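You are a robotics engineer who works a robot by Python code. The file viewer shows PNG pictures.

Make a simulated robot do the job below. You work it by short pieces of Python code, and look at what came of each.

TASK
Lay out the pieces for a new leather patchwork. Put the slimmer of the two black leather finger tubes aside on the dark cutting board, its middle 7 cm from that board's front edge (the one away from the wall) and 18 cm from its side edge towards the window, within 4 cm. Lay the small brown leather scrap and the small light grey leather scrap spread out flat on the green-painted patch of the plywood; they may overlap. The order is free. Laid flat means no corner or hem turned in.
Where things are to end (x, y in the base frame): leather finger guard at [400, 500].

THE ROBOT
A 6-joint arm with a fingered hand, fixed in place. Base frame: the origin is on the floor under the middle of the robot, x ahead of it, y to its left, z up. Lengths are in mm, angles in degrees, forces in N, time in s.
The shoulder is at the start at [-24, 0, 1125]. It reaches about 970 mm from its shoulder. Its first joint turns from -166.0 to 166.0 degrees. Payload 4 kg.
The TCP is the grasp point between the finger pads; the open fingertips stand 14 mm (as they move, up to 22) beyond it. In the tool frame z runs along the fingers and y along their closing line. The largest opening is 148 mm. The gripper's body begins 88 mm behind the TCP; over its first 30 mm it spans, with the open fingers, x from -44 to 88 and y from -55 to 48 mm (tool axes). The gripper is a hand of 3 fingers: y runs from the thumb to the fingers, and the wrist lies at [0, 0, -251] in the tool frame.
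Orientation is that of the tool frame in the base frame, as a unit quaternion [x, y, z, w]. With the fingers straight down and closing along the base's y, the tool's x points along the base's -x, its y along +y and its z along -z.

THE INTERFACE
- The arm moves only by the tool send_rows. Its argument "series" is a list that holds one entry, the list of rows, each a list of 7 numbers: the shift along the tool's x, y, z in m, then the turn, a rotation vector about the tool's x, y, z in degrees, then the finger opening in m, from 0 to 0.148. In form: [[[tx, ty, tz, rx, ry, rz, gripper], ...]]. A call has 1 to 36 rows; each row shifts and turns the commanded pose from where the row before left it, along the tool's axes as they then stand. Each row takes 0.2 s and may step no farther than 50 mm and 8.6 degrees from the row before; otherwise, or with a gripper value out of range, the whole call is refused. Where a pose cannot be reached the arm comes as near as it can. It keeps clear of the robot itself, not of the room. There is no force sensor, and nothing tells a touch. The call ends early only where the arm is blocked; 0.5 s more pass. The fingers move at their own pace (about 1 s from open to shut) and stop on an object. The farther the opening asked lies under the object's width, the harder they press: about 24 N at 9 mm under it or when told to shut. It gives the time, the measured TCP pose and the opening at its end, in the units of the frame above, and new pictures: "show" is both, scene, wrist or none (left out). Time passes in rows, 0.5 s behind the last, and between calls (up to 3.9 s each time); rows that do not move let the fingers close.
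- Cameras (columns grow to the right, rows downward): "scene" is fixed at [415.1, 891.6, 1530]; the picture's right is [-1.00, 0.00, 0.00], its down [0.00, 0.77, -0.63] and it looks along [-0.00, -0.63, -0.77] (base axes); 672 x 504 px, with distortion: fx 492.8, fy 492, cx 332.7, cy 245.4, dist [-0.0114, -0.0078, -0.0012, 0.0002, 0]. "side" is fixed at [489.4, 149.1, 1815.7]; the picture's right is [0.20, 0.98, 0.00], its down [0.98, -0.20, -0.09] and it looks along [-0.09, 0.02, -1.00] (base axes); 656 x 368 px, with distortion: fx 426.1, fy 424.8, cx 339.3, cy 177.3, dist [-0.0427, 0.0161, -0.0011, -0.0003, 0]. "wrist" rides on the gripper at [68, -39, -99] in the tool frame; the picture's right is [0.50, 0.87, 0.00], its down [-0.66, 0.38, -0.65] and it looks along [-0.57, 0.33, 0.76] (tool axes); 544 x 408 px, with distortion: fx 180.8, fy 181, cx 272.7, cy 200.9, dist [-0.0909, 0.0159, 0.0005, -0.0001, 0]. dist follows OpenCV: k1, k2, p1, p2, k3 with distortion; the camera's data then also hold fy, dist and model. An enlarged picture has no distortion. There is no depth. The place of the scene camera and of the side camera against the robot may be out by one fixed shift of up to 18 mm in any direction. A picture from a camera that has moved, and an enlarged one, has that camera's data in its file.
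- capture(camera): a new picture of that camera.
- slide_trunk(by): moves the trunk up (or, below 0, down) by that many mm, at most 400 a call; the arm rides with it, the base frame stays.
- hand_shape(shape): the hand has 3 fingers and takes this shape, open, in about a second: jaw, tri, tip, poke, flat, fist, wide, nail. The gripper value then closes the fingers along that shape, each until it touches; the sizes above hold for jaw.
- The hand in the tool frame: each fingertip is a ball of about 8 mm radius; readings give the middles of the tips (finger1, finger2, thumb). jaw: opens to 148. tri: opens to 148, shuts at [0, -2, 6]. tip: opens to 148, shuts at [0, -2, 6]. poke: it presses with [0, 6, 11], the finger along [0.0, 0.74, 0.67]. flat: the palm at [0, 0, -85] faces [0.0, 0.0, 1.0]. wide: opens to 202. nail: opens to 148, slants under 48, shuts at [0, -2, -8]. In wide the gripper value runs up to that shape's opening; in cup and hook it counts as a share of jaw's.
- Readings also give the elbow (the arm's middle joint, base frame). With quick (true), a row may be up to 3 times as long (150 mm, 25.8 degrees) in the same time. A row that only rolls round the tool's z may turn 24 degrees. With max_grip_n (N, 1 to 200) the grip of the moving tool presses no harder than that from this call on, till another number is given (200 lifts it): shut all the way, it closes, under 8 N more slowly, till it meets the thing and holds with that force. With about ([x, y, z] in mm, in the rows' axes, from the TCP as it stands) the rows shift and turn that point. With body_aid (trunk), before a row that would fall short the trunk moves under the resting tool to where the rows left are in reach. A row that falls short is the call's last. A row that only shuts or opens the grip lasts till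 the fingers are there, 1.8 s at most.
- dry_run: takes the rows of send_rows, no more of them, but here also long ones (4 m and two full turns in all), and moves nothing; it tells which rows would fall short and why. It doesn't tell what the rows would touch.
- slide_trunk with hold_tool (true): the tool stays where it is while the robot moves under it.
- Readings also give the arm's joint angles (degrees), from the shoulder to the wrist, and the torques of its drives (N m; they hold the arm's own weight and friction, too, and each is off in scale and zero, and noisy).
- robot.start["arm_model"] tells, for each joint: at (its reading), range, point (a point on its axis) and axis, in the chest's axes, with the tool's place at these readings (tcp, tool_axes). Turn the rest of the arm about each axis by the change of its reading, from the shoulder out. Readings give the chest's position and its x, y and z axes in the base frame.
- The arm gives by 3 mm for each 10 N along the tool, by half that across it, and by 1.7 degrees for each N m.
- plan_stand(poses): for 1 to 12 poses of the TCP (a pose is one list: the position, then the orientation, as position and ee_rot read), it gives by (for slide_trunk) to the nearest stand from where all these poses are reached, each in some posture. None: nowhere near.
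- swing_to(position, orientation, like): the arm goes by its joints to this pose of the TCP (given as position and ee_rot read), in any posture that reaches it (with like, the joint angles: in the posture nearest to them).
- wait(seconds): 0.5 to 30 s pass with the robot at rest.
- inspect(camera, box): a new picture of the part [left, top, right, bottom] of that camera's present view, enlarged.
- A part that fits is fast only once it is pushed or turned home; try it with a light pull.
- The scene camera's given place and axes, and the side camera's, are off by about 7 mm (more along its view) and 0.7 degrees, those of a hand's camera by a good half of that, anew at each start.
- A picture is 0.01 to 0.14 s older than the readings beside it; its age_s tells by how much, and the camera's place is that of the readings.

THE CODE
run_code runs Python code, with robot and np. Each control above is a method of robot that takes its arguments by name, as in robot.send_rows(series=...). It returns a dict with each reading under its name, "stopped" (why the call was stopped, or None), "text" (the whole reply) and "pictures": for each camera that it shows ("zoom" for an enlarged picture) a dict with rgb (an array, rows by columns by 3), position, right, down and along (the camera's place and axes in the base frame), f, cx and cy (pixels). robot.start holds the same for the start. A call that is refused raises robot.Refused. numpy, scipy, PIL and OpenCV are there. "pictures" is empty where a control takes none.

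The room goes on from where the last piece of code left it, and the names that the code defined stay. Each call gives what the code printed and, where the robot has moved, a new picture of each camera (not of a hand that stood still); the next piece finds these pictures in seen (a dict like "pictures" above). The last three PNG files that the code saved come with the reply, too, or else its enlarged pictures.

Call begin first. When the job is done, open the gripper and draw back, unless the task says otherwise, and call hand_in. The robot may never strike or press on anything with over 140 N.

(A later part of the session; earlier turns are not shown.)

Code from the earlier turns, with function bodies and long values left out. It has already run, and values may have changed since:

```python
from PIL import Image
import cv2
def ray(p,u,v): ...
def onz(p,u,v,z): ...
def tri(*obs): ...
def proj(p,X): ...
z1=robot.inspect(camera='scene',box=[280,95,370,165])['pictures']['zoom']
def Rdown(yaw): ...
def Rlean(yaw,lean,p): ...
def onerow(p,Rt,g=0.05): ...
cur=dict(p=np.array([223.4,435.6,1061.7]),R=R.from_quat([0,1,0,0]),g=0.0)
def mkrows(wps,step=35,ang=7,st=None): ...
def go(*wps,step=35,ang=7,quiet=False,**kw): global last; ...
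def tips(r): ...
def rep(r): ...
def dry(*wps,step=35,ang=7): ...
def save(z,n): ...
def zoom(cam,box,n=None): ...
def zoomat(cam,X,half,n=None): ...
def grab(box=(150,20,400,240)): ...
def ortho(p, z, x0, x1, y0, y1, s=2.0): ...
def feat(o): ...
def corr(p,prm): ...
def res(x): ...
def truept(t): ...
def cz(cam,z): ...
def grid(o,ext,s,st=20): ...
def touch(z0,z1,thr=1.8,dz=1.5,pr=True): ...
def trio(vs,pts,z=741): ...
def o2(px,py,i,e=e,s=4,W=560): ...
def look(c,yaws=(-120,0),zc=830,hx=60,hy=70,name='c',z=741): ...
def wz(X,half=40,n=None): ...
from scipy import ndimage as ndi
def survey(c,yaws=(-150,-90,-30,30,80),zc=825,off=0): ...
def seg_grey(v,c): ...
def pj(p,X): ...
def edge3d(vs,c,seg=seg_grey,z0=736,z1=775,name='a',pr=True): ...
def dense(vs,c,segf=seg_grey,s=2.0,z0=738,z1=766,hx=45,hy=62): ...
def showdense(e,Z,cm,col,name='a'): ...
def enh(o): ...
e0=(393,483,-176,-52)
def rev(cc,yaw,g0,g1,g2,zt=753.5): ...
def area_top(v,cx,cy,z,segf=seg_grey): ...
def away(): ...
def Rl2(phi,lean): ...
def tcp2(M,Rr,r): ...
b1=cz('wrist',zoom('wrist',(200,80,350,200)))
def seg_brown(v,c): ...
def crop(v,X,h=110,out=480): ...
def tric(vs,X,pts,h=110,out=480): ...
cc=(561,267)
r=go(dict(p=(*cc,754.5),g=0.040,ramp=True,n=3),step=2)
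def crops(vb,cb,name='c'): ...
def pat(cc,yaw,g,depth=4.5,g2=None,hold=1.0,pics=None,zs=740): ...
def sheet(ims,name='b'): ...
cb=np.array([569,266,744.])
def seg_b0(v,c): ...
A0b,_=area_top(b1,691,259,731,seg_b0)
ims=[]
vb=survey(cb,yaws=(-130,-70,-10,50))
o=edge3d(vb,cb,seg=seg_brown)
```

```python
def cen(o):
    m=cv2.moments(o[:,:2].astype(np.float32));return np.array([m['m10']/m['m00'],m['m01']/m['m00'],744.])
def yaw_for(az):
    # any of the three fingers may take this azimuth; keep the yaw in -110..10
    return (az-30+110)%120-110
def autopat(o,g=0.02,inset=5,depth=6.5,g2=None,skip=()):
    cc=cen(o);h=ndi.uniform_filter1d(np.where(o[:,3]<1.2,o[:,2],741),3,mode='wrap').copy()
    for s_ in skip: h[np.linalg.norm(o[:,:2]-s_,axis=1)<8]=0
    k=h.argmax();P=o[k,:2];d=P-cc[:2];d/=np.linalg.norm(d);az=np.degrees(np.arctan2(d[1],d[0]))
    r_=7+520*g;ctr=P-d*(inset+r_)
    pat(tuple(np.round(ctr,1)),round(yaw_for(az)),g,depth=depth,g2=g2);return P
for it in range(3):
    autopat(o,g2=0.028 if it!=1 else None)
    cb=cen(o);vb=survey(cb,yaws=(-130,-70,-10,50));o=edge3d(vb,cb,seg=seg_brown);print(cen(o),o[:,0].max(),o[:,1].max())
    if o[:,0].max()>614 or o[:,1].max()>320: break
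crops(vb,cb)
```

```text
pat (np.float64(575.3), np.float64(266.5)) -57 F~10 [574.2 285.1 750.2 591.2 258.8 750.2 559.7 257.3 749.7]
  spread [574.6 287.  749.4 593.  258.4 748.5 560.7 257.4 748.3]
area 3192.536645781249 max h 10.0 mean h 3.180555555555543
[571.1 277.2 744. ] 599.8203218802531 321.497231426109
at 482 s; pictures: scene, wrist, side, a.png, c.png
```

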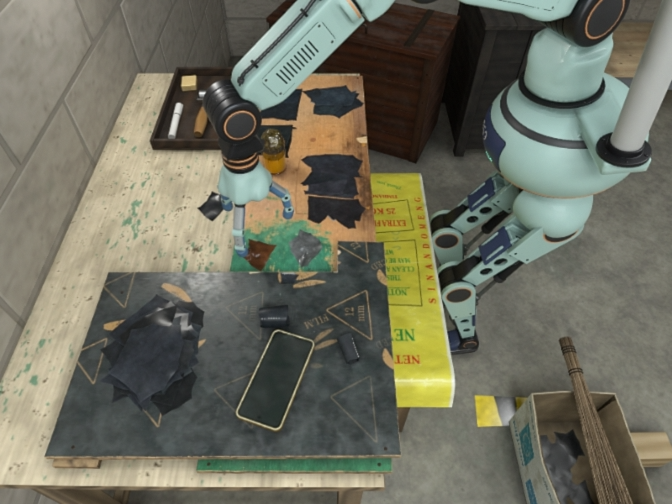

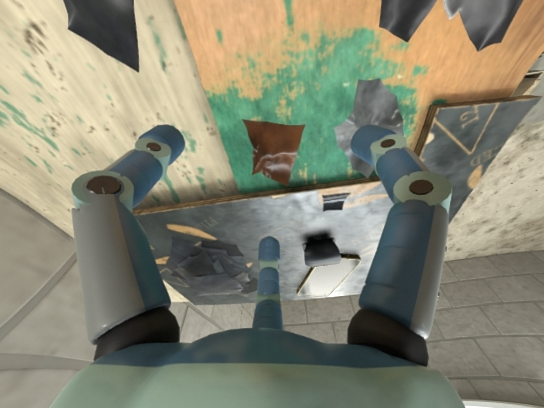

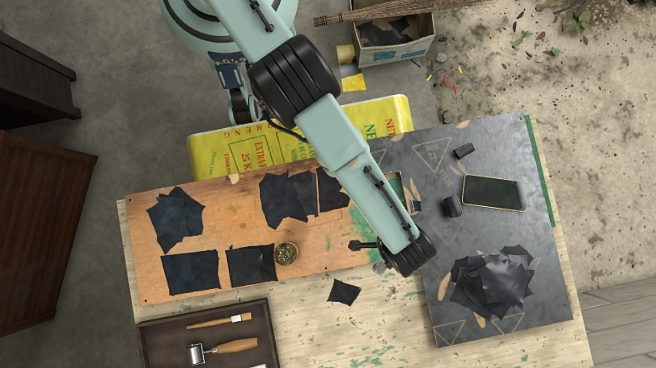

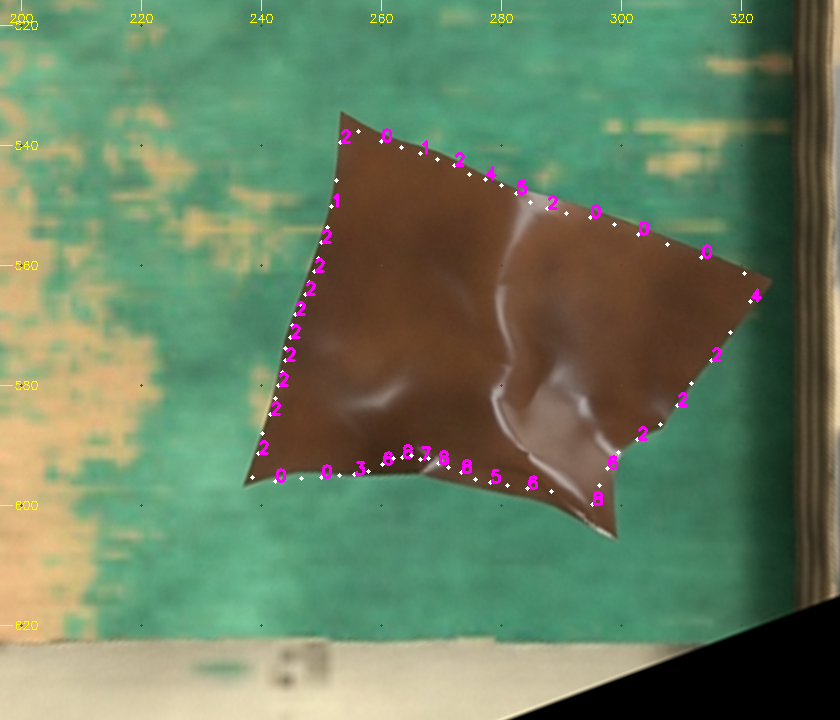

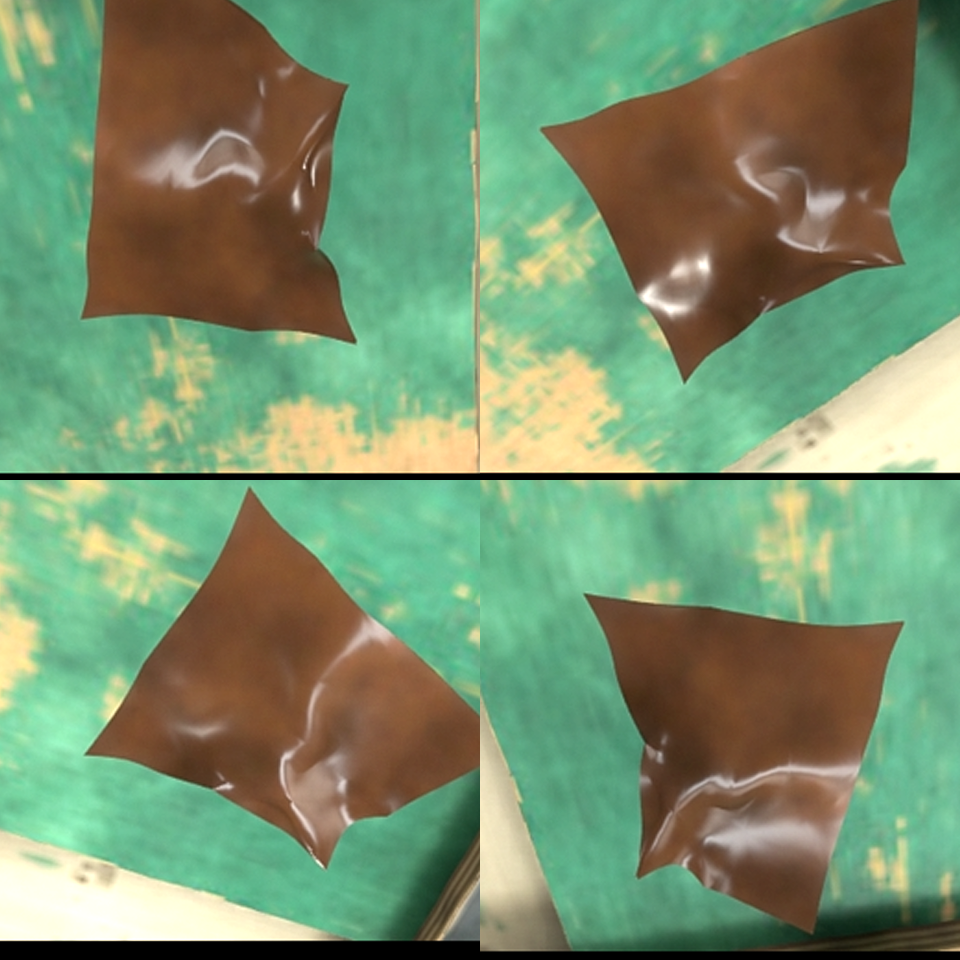

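```python
def drag(cc,yaw,g,d,depth=2.5,dyaw=0,zs=740,pics=None):
    go(dict(p=(cur['p'][0],cur['p'][1],max(cur['p'][2],785))),quiet=True)
    go(dict(p=(*cc,785),R=Rdown(yaw),g=g),dict(n=2),ang=8.4,quiet=True)
    r=go(dict(p=(*cc,772)),step=8,quiet=True);err=np.array(r['position'])-cur['p']
    q=np.array([cc[0]-err[0],cc[1]-err[1]]);t0=r['joint torques'][1];zc=zs+15-err[2]-depth
    r=go(dict(p=(*q,zs+15-err[2]),step=4),dict(p=(*q,zc),step=1.5),dict(p=(*(q+d),zc),R=Rdown(yaw+dyaw),step=4,ang=3),quiet=True)
    print('drag F~%.0f'%((r['joint torques'][1]-t0)/np.hypot(cc[0]+24,cc[1])*1000),tips(r).ravel())
    if pics is not None: pics.append(zoom('wrist',(200,110,340,230))['rgb'])
    go(dict(p=(*(q+d),zs+22),step=4),dict(p=(*(q+d),785),step=8),quiet=True)
drag((574,279),0,0.018,np.array([-4,-16]),depth=3.5)
cb=np.array([567,262,744.]);vb=survey(cb,yaws=(-130,-70,-10,50));o=edge3d(vb,cb,seg=seg_brown);print(cen(o))
print([round(area_top(v,cb[0],cb[1],743,seg_brown)[0]/A0b,3) for v in vb])
```

```text
drag F~9 [558.  274.  749.6 584.7 274.  749.6 572.  247.6 749.5]
area 3129.675566324964 max h 12.5 mean h 4.569444444444457
[568.1 261.1 744. ]
[np.float64(0.908), np.float64(0.923), np.float64(0.904), np.float64(0.873)]
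at 499 s; pictures: scene, wrist, side, a.png
```

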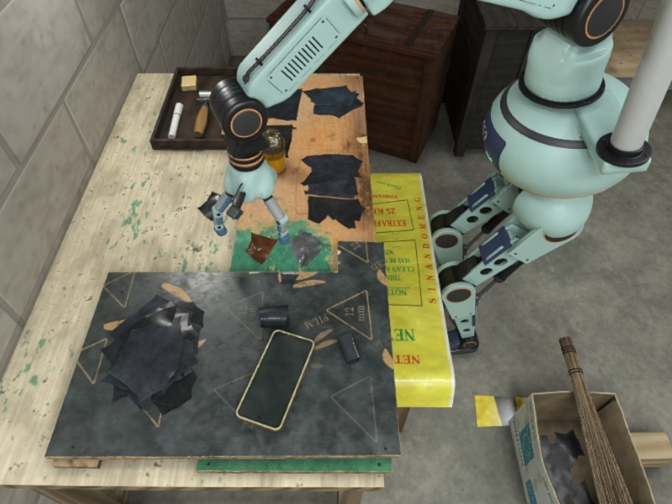

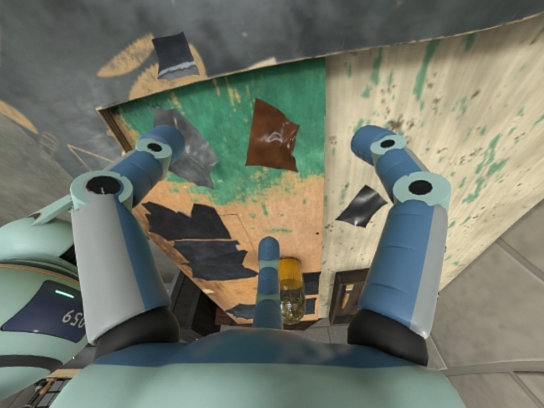

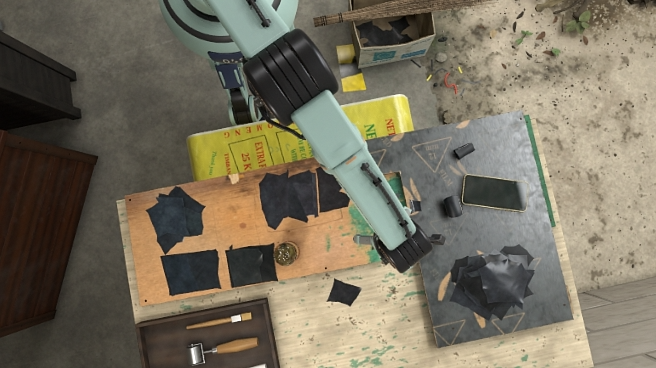

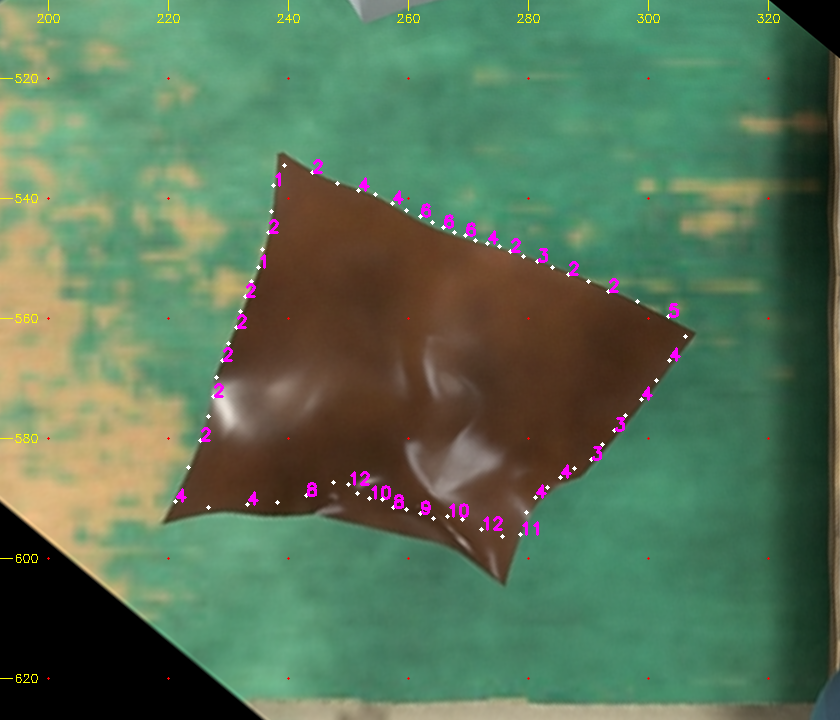

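```python
ims=[]
pat((477,267),-45,0.012,depth=7,g2=0.022,pics=ims);sheet(ims)
cg=np.array([476,266,744.]);vg=survey(cg,yaws=(-130,-70,-10,50));og=edge3d(vg,cg);print(cen(og))
```

```text
pat (477, 267) -45 F~16 [472.4 280.1 749.7 489.1 261.7 749.7 466.5 255.8 750.5]
  spread [473.2 281.8 750.  493.4 261.6 750.9 466.  255.5 750.1]
area 4236.531710285693 max h 18.5 mean h 10.527777777777828
[471.6 268.6 744. ]
at 521 s; pictures: scene, wrist, side, b.png, a.png
```

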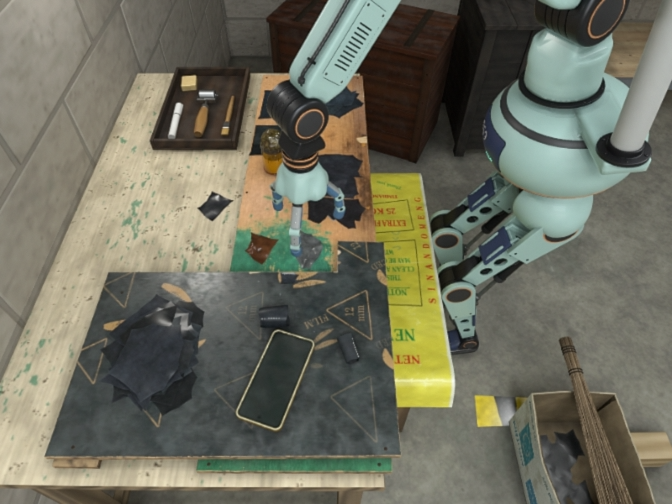

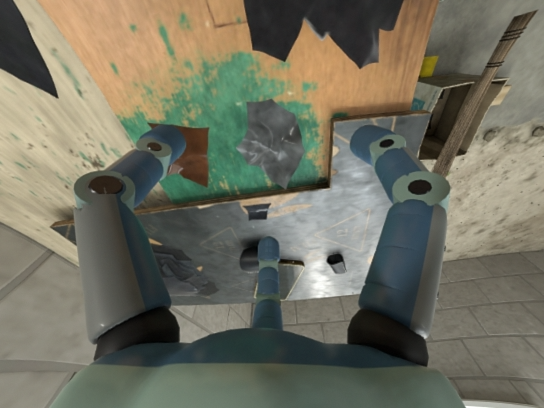

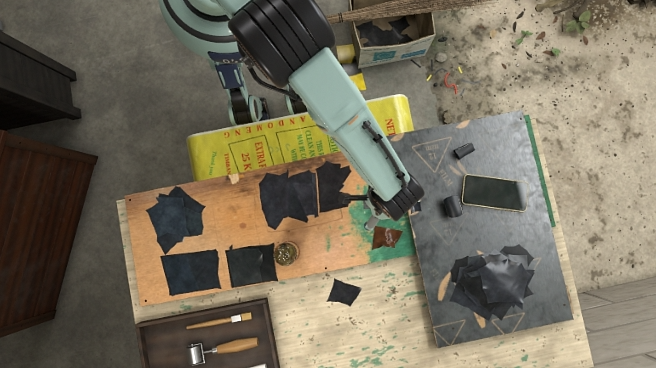

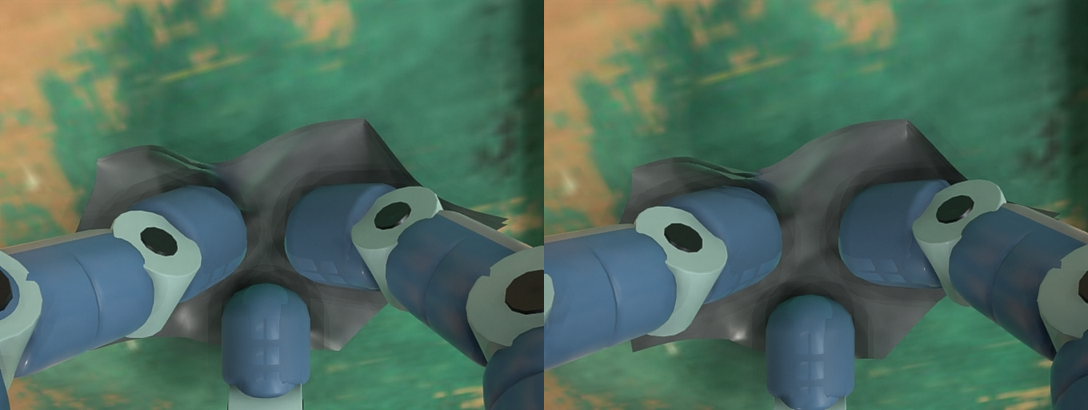

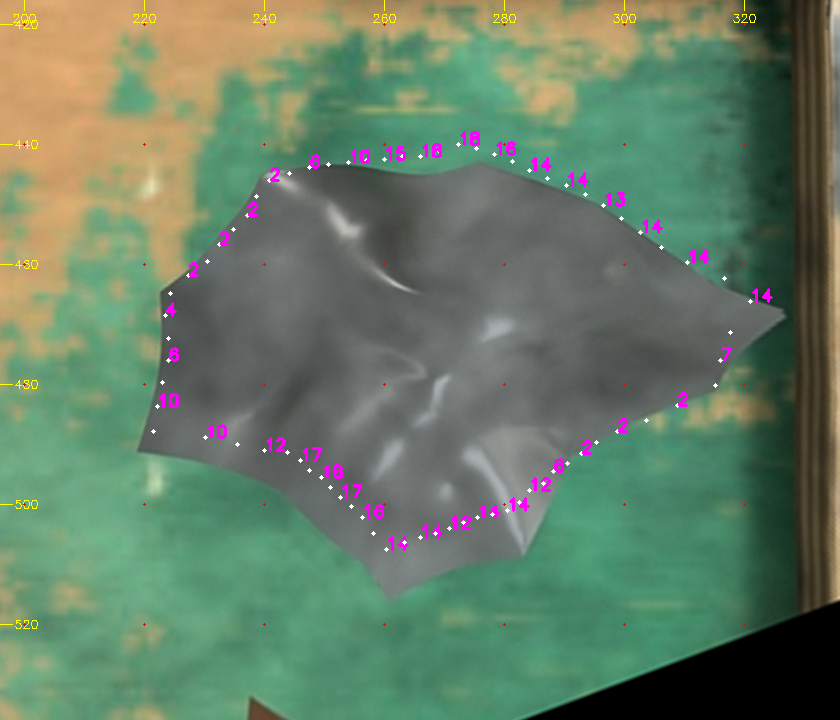

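```python
def stretch(cc,yaw,g0,gs,depth=7,zs=740,pics=None,box=(205,115,335,225)):
    go(dict(p=(cur['p'][0],cur['p'][1],max(cur['p'][2],785))),quiet=True)
    go(dict(p=(*cc,785),R=Rdown(yaw),g=g0),dict(n=2),ang=8.4,quiet=True,max_grip_n=30)
    r=go(dict(p=(*cc,772)),step=8,quiet=True);err=np.array(r['position'])-cur['p']
    q=np.array([cc[0]-err[0],cc[1]-err[1]]);t0=r['joint torques'][1]
    r=go(dict(p=(*q,zs+15-err[2]),step=4),dict(p=(*q,zs+15-err[2]-depth),step=1.5),quiet=True)
    for g in (None,)+tuple(gs):
        if g is not None: r=go(dict(g=g,ramp=True,n=2),dict(n=1),quiet=True)
        print(g,'F~%.0f'%((r['joint torques'][1]-t0)/np.hypot(cc[0]+24,cc[1])*1000),'r',np.linalg.norm(np.array(r['fingertips'])[:,:2],axis=1),'z',tips(r)[:,2])
        if pics is not None: pics.append(zoom('wrist',box)['rgb'])
    go(dict(p=(*q,zs+22),step=3),dict(p=(*q,785),step=8),quiet=True)
ims=[]
stretch((475,268),-45,0.006,(0.016,0.024,0.032),depth=7,pics=ims);sheet(ims)
cg=np.array([474,267,744.]);vg=survey(cg,yaws=(-130,-70,-10,50));og=edge3d(vg,cg);print(cen(og))
```

```text
None F~18 r [11.6 11.7 11.7] z [748.3 748.9 748.7]
0.016 F~13 r [12.8 12.9 12.2] z [750.4 750.  750. ]
0.024 F~17 r [18.5 18.  18.1] z [749.  750.2 749.6]
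0.032 F~11 r [12.5 14.5 19.6] z [751.4 750.8 749.7]
area 4360.4235986005515 max h 17.5 mean h 6.548611111111086
[471.6 271.3 744. ]
at 545 s; pictures: scene, wrist, side, b.png, a.png
```

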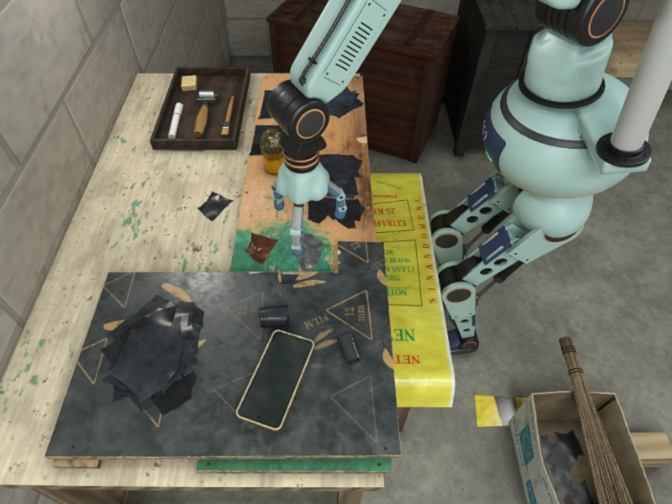

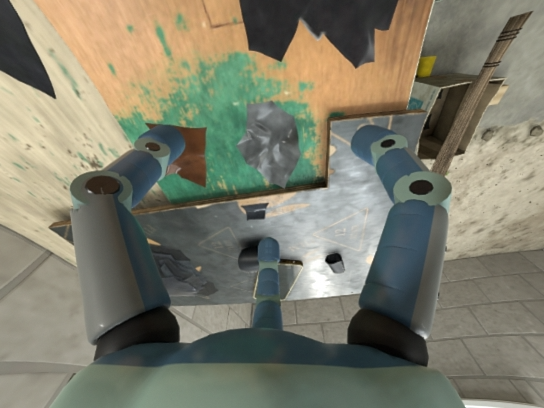

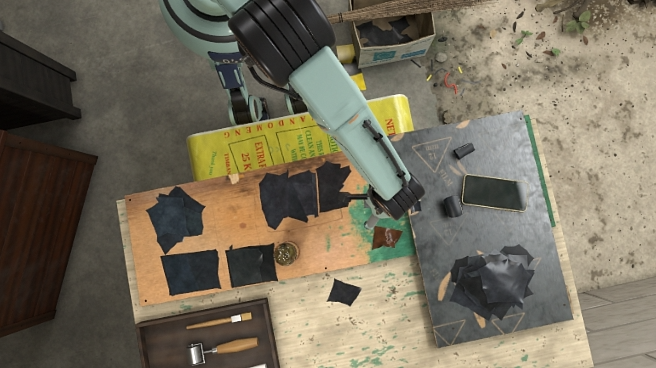

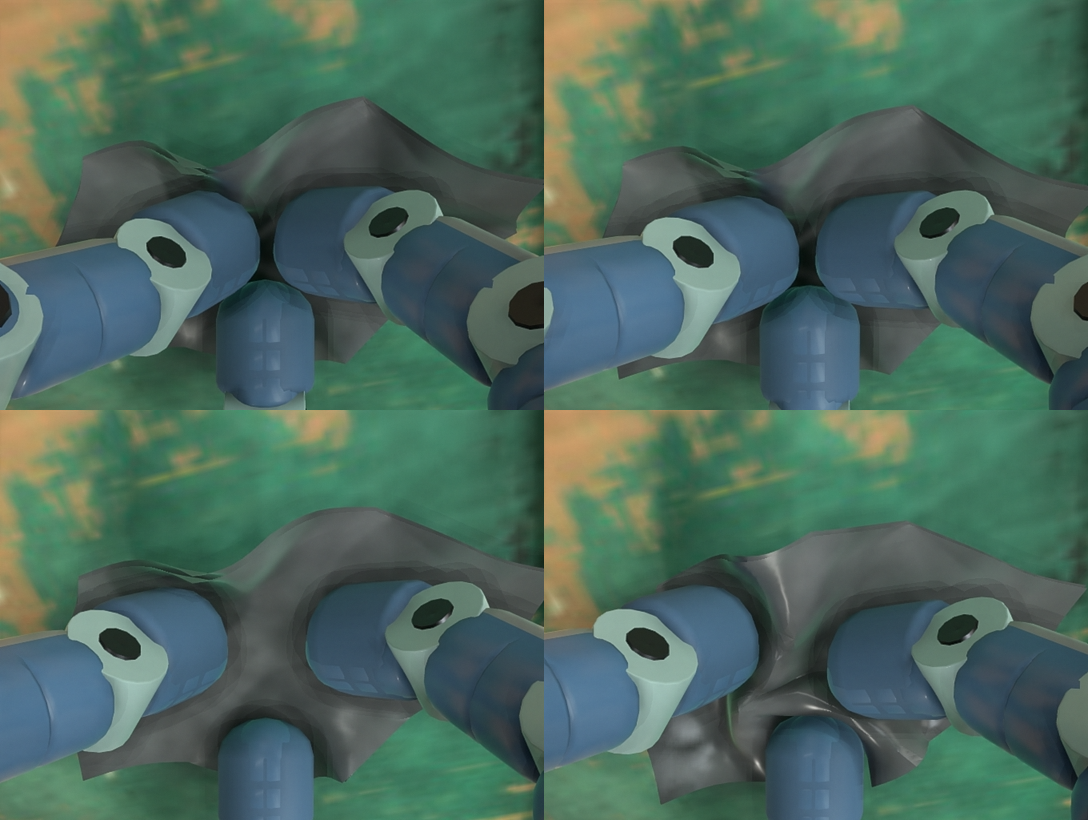

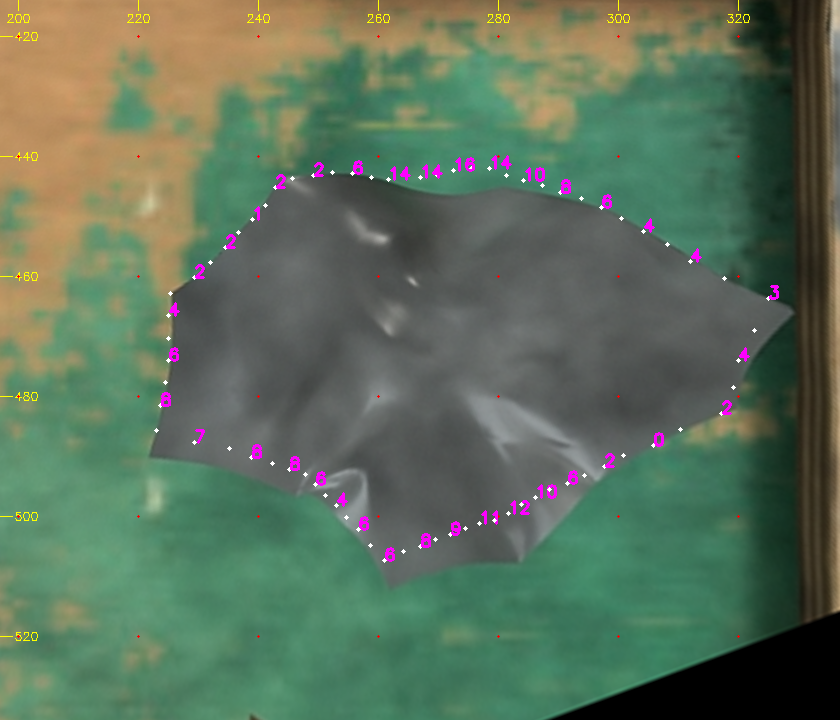

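```python
ims=[]
drag((477,262),-105,0.038,np.array([5,-9]),depth=5,pics=ims);sheet(ims)
cg=np.array([477,262,744.]);vg=survey(cg,yaws=(-130,-70,-10,50));og=edge3d(vg,cg);print(cen(og))
```

```text
drag F~11 [499.5 274.2 749.6 487.3 229.3 750.4 453.9 262.  749.8]
area 4359.14894586429 max h 17.0 mean h 8.097222222222172
[479.5 263.  744. ]
at 565 s; pictures: scene, wrist, side, b.png, a.png
```

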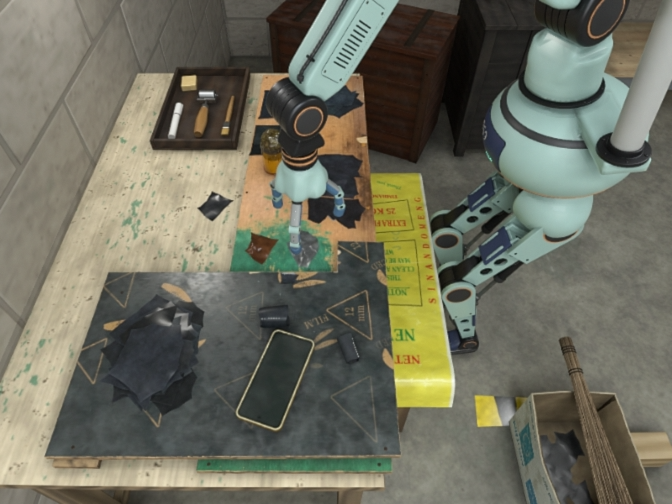

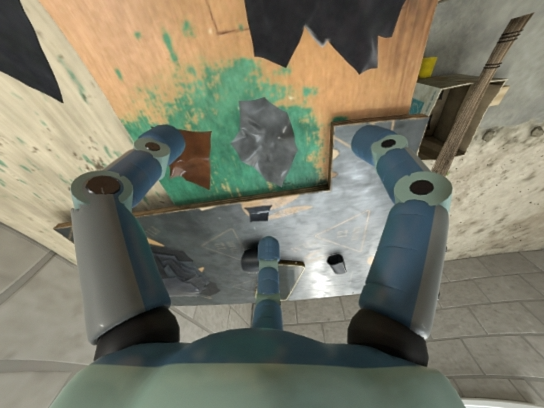

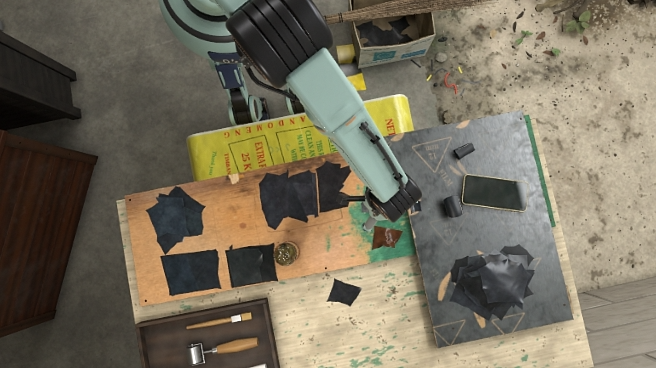

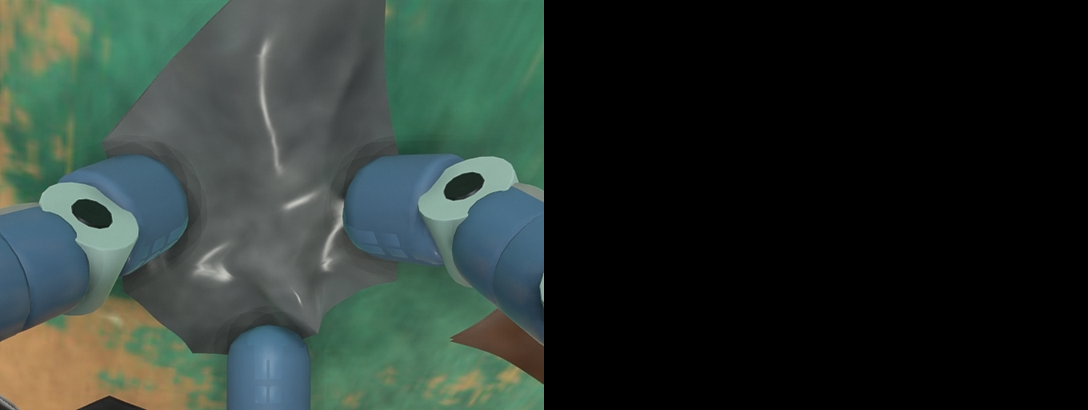

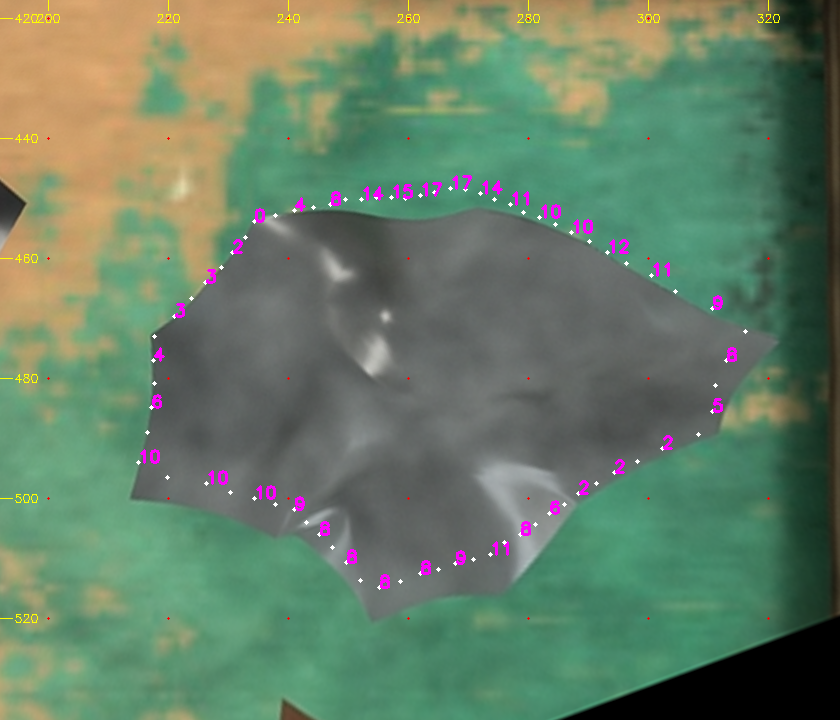

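```python
def fullmap(c,segf=seg_grey,name='a'):
    vv=survey(c,yaws=(-160,-130,-100,-70,-40,-10,20,50,80),zc=805)
    return vv
def dense2(vs,c,segf=seg_grey,s=2.0,z0=738,z1=764,hx=45,hy=62):
    e=(c[0]-hx,c[0]+hx,c[1]-hy,c[1]+hy);zs=np.arange(z0,z1,0.75);costs=[]
    ms=[dict(v,rgb=(segf(v,c)*255).astype(np.uint8)) for v in vs]
    for z in zs:
        G=[];M=[]
        for v,m in zip(vs,ms):
            o=ortho(v,z,*e,s=s).astype(np.float32);mm=(ortho(m,z,*e,s=s)>200)
            g=np.log(o.mean(2)+5);w=mm.astype(np.float32)
            hp=cv2.GaussianBlur(g*w,(0,0),1.3)/(cv2.GaussianBlur(w,(0,0),1.3)+1e-3)-cv2.GaussianBlur(g*w,(0,0),3.5)/(cv2.GaussianBlur(w,(0,0),3.5)+1e-3)
            G.append(hp*w);M.append(w)
        bl=lambda a:cv2.GaussianBlur(a,(0,0),5)
        V=[bl(g*g)+1e-6 for g in G];cs=[]
        for i in range(len(G)):
            for j in range(i+1,len(G)):
                if j-i>3: continue
                cs.append(bl(G[i]*G[j])/np.sqrt(V[i]*V[j])*M[i]*M[j]*(np.maximum(V[i],V[j])<4e-4))
        cs=np.sort(np.array(cs),0)[len(cs)//3:];costs.append(-cv2.GaussianBlur(cs.mean(0).astype(np.float32),(0,0),2))
    costs=np.array(costs);k=ndi.median_filter(costs.argmin(0),9);cm=costs.min(0)
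    return e,zs[k],np.where(cm<-0.3,0,1.),np.zeros(cm.shape)
def showd(e,Z,cm,col,name='a'):
    Zc=cv2.applyColorMap(np.clip((Z-738)/22*255,0,255).astype(np.uint8),cv2.COLORMAP_TURBO)[...,::-1].copy();Zc[cm>0.016]=0
    im=grid(cv2.resize(Zc,None,fx=3,fy=3),e,6)
    for i in range(5,Z.shape[0],11):
        for j in range(5,Z.shape[1],11):
            if cm[i,j]<0.016: cv2.putText(im,'%d'%round(Z[i,j]-740),(j*3-8,i*3+5),0,0.45,(255,255,255),1)
    Image.fromarray(im).save(name+'.png')
cg=cen(og);vv=fullmap(cg);showd(*dense2(vv,cg))
```

```text
at 580 s; pictures: scene, wrist, side, a.png
```

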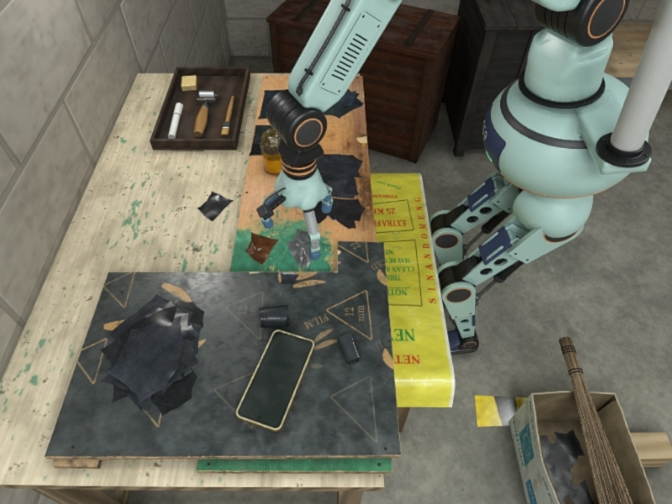

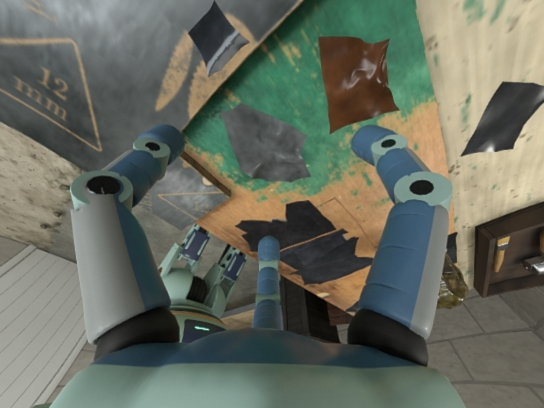

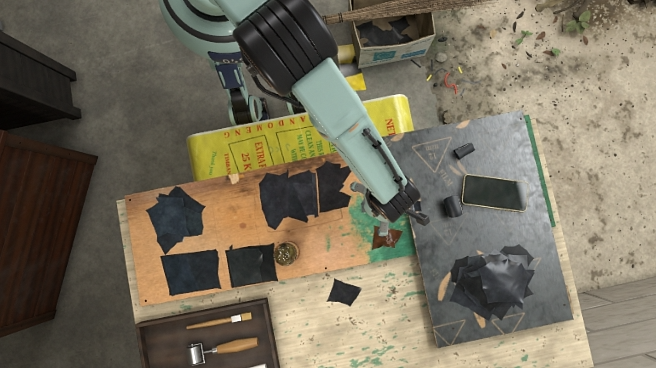

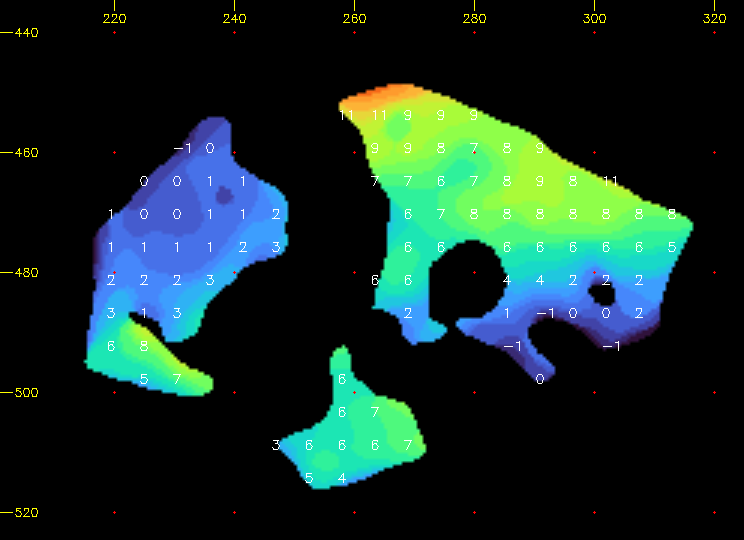

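```python
e,Z,cm,_=dense2(vv,cg)
from scipy.interpolate import griddata
ii,jj=np.where(cm<0.5);pts=np.c_[e[0]+(ii+.5)/2,e[2]+(jj+.5)/2][::7];val=Z[ii,jj][::7]
pts=np.vstack([pts,og[:,:2]]);val=np.r_[val,og[:,2]-1]
S=6;xs=e[0]+(np.arange(90*S)+.5)/S;ys=e[2]+(np.arange(124*S)+.5)/S;YY,XX=np.meshgrid(ys,xs)
ZZ=griddata(pts,val,(XX,YY),'linear');ZZ=np.where(np.isnan(ZZ),griddata(pts,val,(XX,YY),'nearest'),ZZ);ZZ=cv2.GaussianBlur(ZZ,(0,0),10)
T=[]
for v in vv:
    u,w,_=pj(v,np.stack([XX,YY,ZZ],-1));t=cv2.remap(v['rgb'].mean(2).astype(np.float32),u.astype(np.float32),w.astype(np.float32),cv2.INTER_CUBIC);T.append(t/np.median(t[200:340,250:500]))
Tm=np.percentile(T,25,axis=0)
def hp(g,m):
    g=np.log(g.astype(np.float32)+1e-3);m=m.astype(np.float32);B=lambda s:cv2.GaussianBlur(g*m,(0,0),s)/(cv2.GaussianBlur(m,(0,0),s)+1e-4)
    return (B(2.5)-B(22))*m
mk=np.zeros(Tm.shape,np.uint8);cv2.fillPoly(mk,[np.c_[(og[:,1]-e[2])*S,(og[:,0]-e[0])*S].astype(np.int32)],1);mk=ndi.binary_erosion(mk,iterations=5)
o0=ortho(cz('scene',z1),741,*e0,s=6).astype(np.float32);m0=(o0[...,0]<o0[...,2]*1.15);lab,_=ndi.label(m0);m0=ndi.binary_erosion(ndi.binary_fill_holes(lab==lab[270,372]),iterations=5)
H1=hp(Tm,mk);H0=hp(o0.mean(2),m0)
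sh=lambda H:np.dstack([np.clip(128+H/H[H!=0].std()*50,0,255).astype(np.uint8)]*3)
Image.fromarray(np.hstack([grid(sh(H0),e0,6,10),grid(sh(H1),e,6,10)])).save('a.png')
```

```text
at 580 s; pictures: a.png
```

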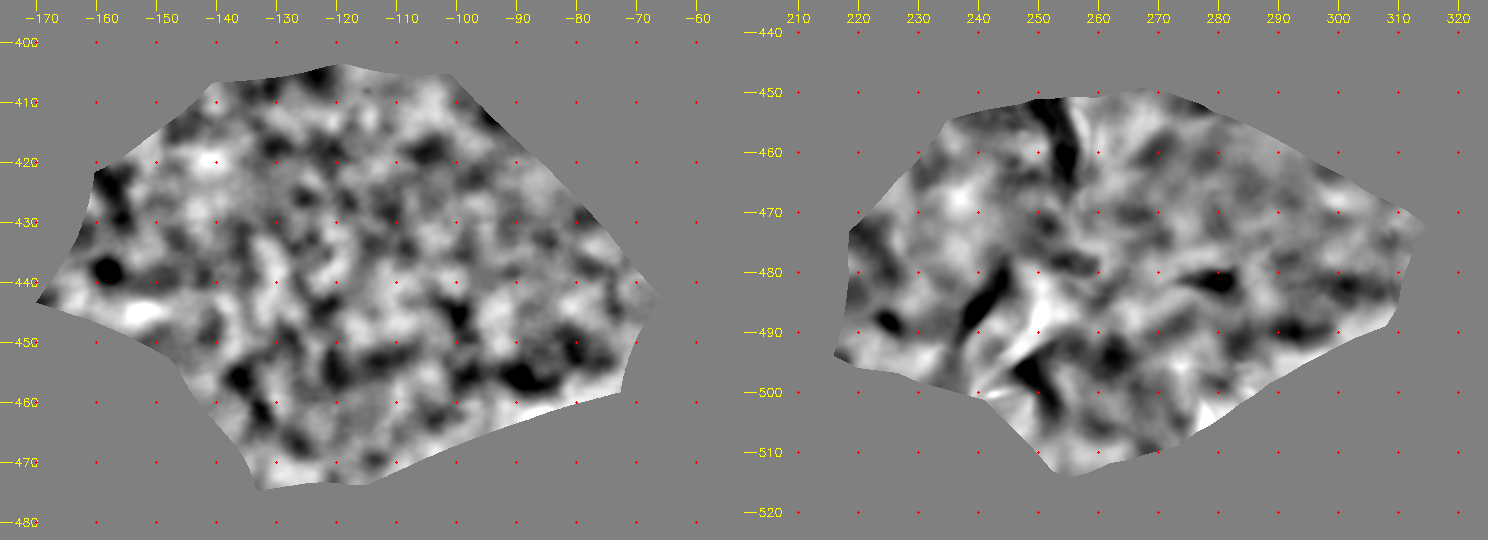

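```python
def stretch(cc,yaw,g0,g1,depth=7,zs=740,pics=None,box=(195,105,345,235)):
    go(dict(p=(cur['p'][0],cur['p'][1],max(cur['p'][2],785))),quiet=True)
    go(dict(p=(*cc,785),R=Rdown(yaw),g=g0),dict(n=2),ang=8.4,quiet=True,max_grip_n=30)
    r=go(dict(p=(*cc,772)),step=8,quiet=True);err=np.array(r['position'])-cur['p']
    q=np.array([cc[0]-err[0],cc[1]-err[1]]);t0=r['joint torques'][1]
    r=go(dict(p=(*q,zs+15-err[2]),step=4),dict(p=(*q,zs+15-err[2]-depth),step=1.5),quiet=True)
    for g in (None,g1):
        if g is not None: r=go(dict(g=g),dict(n=2),quiet=True)
        print(g,'gap',r['finger_gap'],'F~%.0f'%((r['joint torques'][1]-t0)/np.hypot(cc[0]+24,cc[1])*1000),'r',np.linalg.norm(np.array(r['fingertips'])[:,:2],axis=1),'z',tips(r)[:,2])
        if pics is not None: pics.append(zoom('wrist',box)['rgb'])
    go(dict(p=(*q,zs+22),step=3),dict(p=(*q,785),step=8),quiet=True)
ims=[]
stretch((477,264),-15,0.010,0.034,depth=8,pics=ims);sheet(ims)
vg=survey(cg,yaws=(-130,-70,-10,50));og=edge3d(vg,cg);print(cen(og))
```

```text
None gap 10.9 F~19 r [11.9 13.6 13.6] z [750.6 750.3 750.6]
0.034 gap 24.2 F~11 r [11.9 11.9 13.7] z [750.5 749.7 750.8]
area 3772.416485685855 max h 20.0 mean h 8.430555555555543
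[477.2 262.9 744. ]
at 603 s; pictures: scene, wrist, side, b.png, a.png
```

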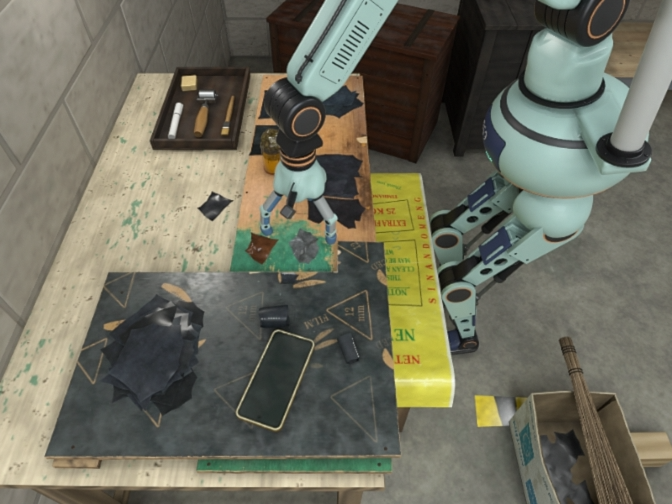

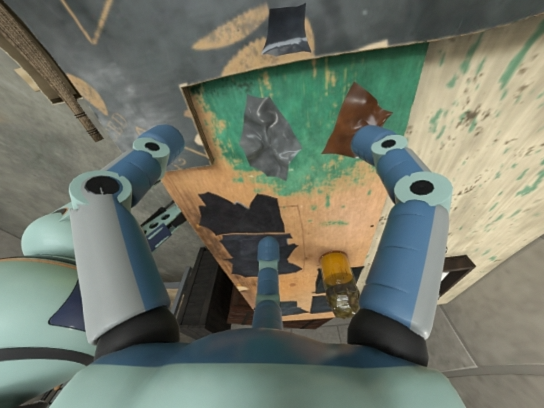

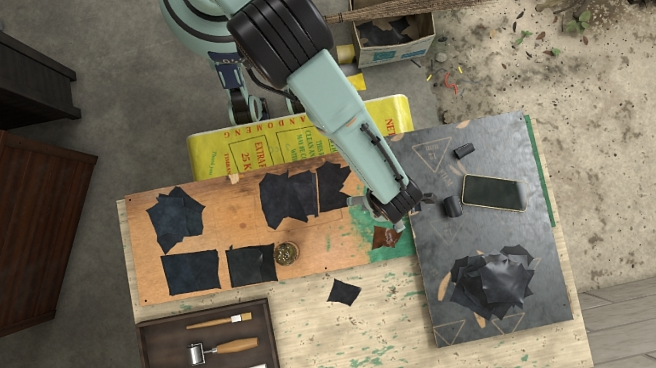

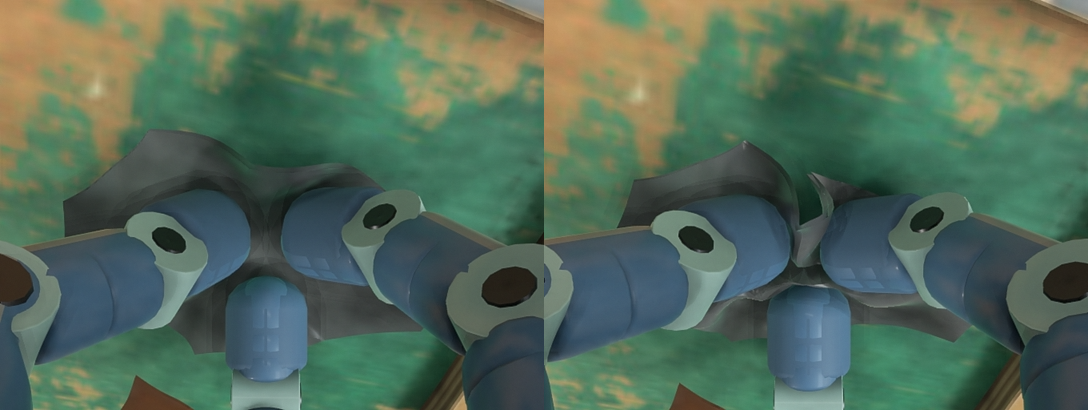

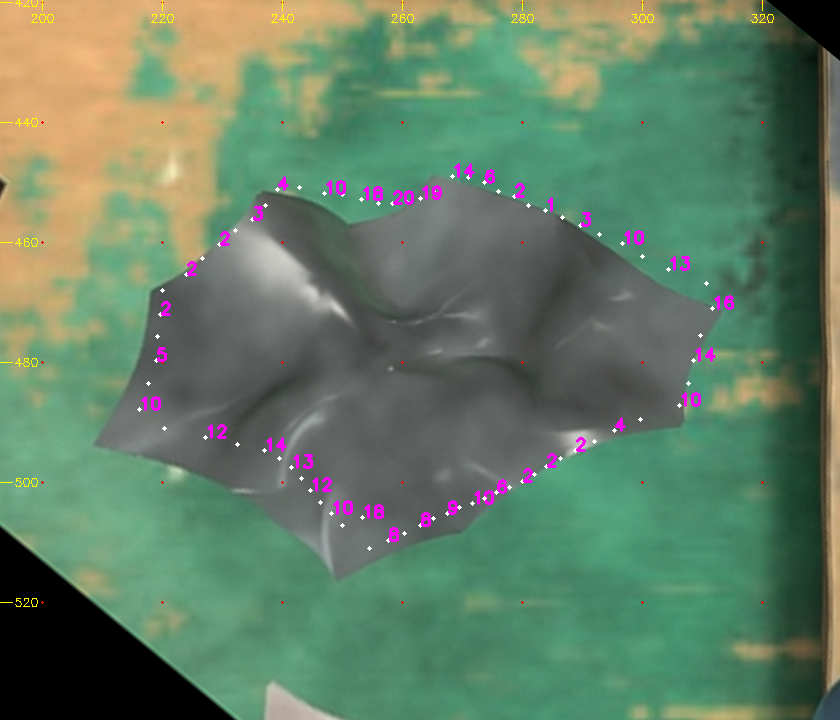

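```python
def down(cc,yaw,g0,depth,zs=740):
    global Q,T0,ERR
    go(dict(p=(cur['p'][0],cur['p'][1],max(cur['p'][2],785))),quiet=True)
    go(dict(p=(*cc,785),R=Rdown(yaw),g=g0),dict(n=2),ang=8.4,quiet=True,max_grip_n=200)
    r=go(dict(p=(*cc,775)),step=8,quiet=True,max_grip_n=1);ERR=np.array(r['position'])-cur['p']
    Q=np.array([cc[0]-ERR[0],cc[1]-ERR[1]]);T0=r['joint torques'][1]
    r=go(dict(p=(*Q,zs+15-ERR[2]),step=4),dict(p=(*Q,zs+15-ERR[2]-depth),step=1.5),quiet=True);st(r)
def st(r): print('g',cur['g'],'gap',r['finger_gap'],'F~%.0f'%((r['joint torques'][1]-T0)/np.hypot(Q[0]+24,Q[1])*1000),'r',np.linalg.norm(np.array(r['fingertips'])[:,:2],axis=1),'z',tips(r)[:,2])
def up(): go(dict(p=(cur['p'][0],cur['p'][1],762),step=4),dict(p=(cur['p'][0],cur['p'][1],785),step=8),quiet=True)
def pic(): return zoom('wrist',(195,105,345,235))['rgb']
ims=[]
down((478,263),-15,0.022,4);ims.append(pic())
for g in (0.030,0.038,0.044):
    r=go(dict(g=g),quiet=True);st(r);ims.append(pic())
up();sheet(ims)
vg=survey(cg,yaws=(-130,-70,-10,50));og=edge3d(vg,cg);print(cen(og))
```

```text
g 0.022 gap 22.0 F~6 r [19.4 17.9 19.5] z [749.7 750.4 749.4]
g 0.03 gap 33.0 F~4 r [22.5 21.4 22.8] z [750.1 750.4 750.2]
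g 0.038 gap 37.9 F~4 r [25.2 25.9 24.7] z [750.4 749.8 750.1]
g 0.044 gap 44.1 F~6 r [28.5 28.9 29. ] z [751.2 750.2 750.6]
area 4194.337436327711 max h 16.0 mean h 5.618055555555543
[473.5 267.1 744. ]
at 625 s; pictures: scene, wrist, side, b.png, a.png
```

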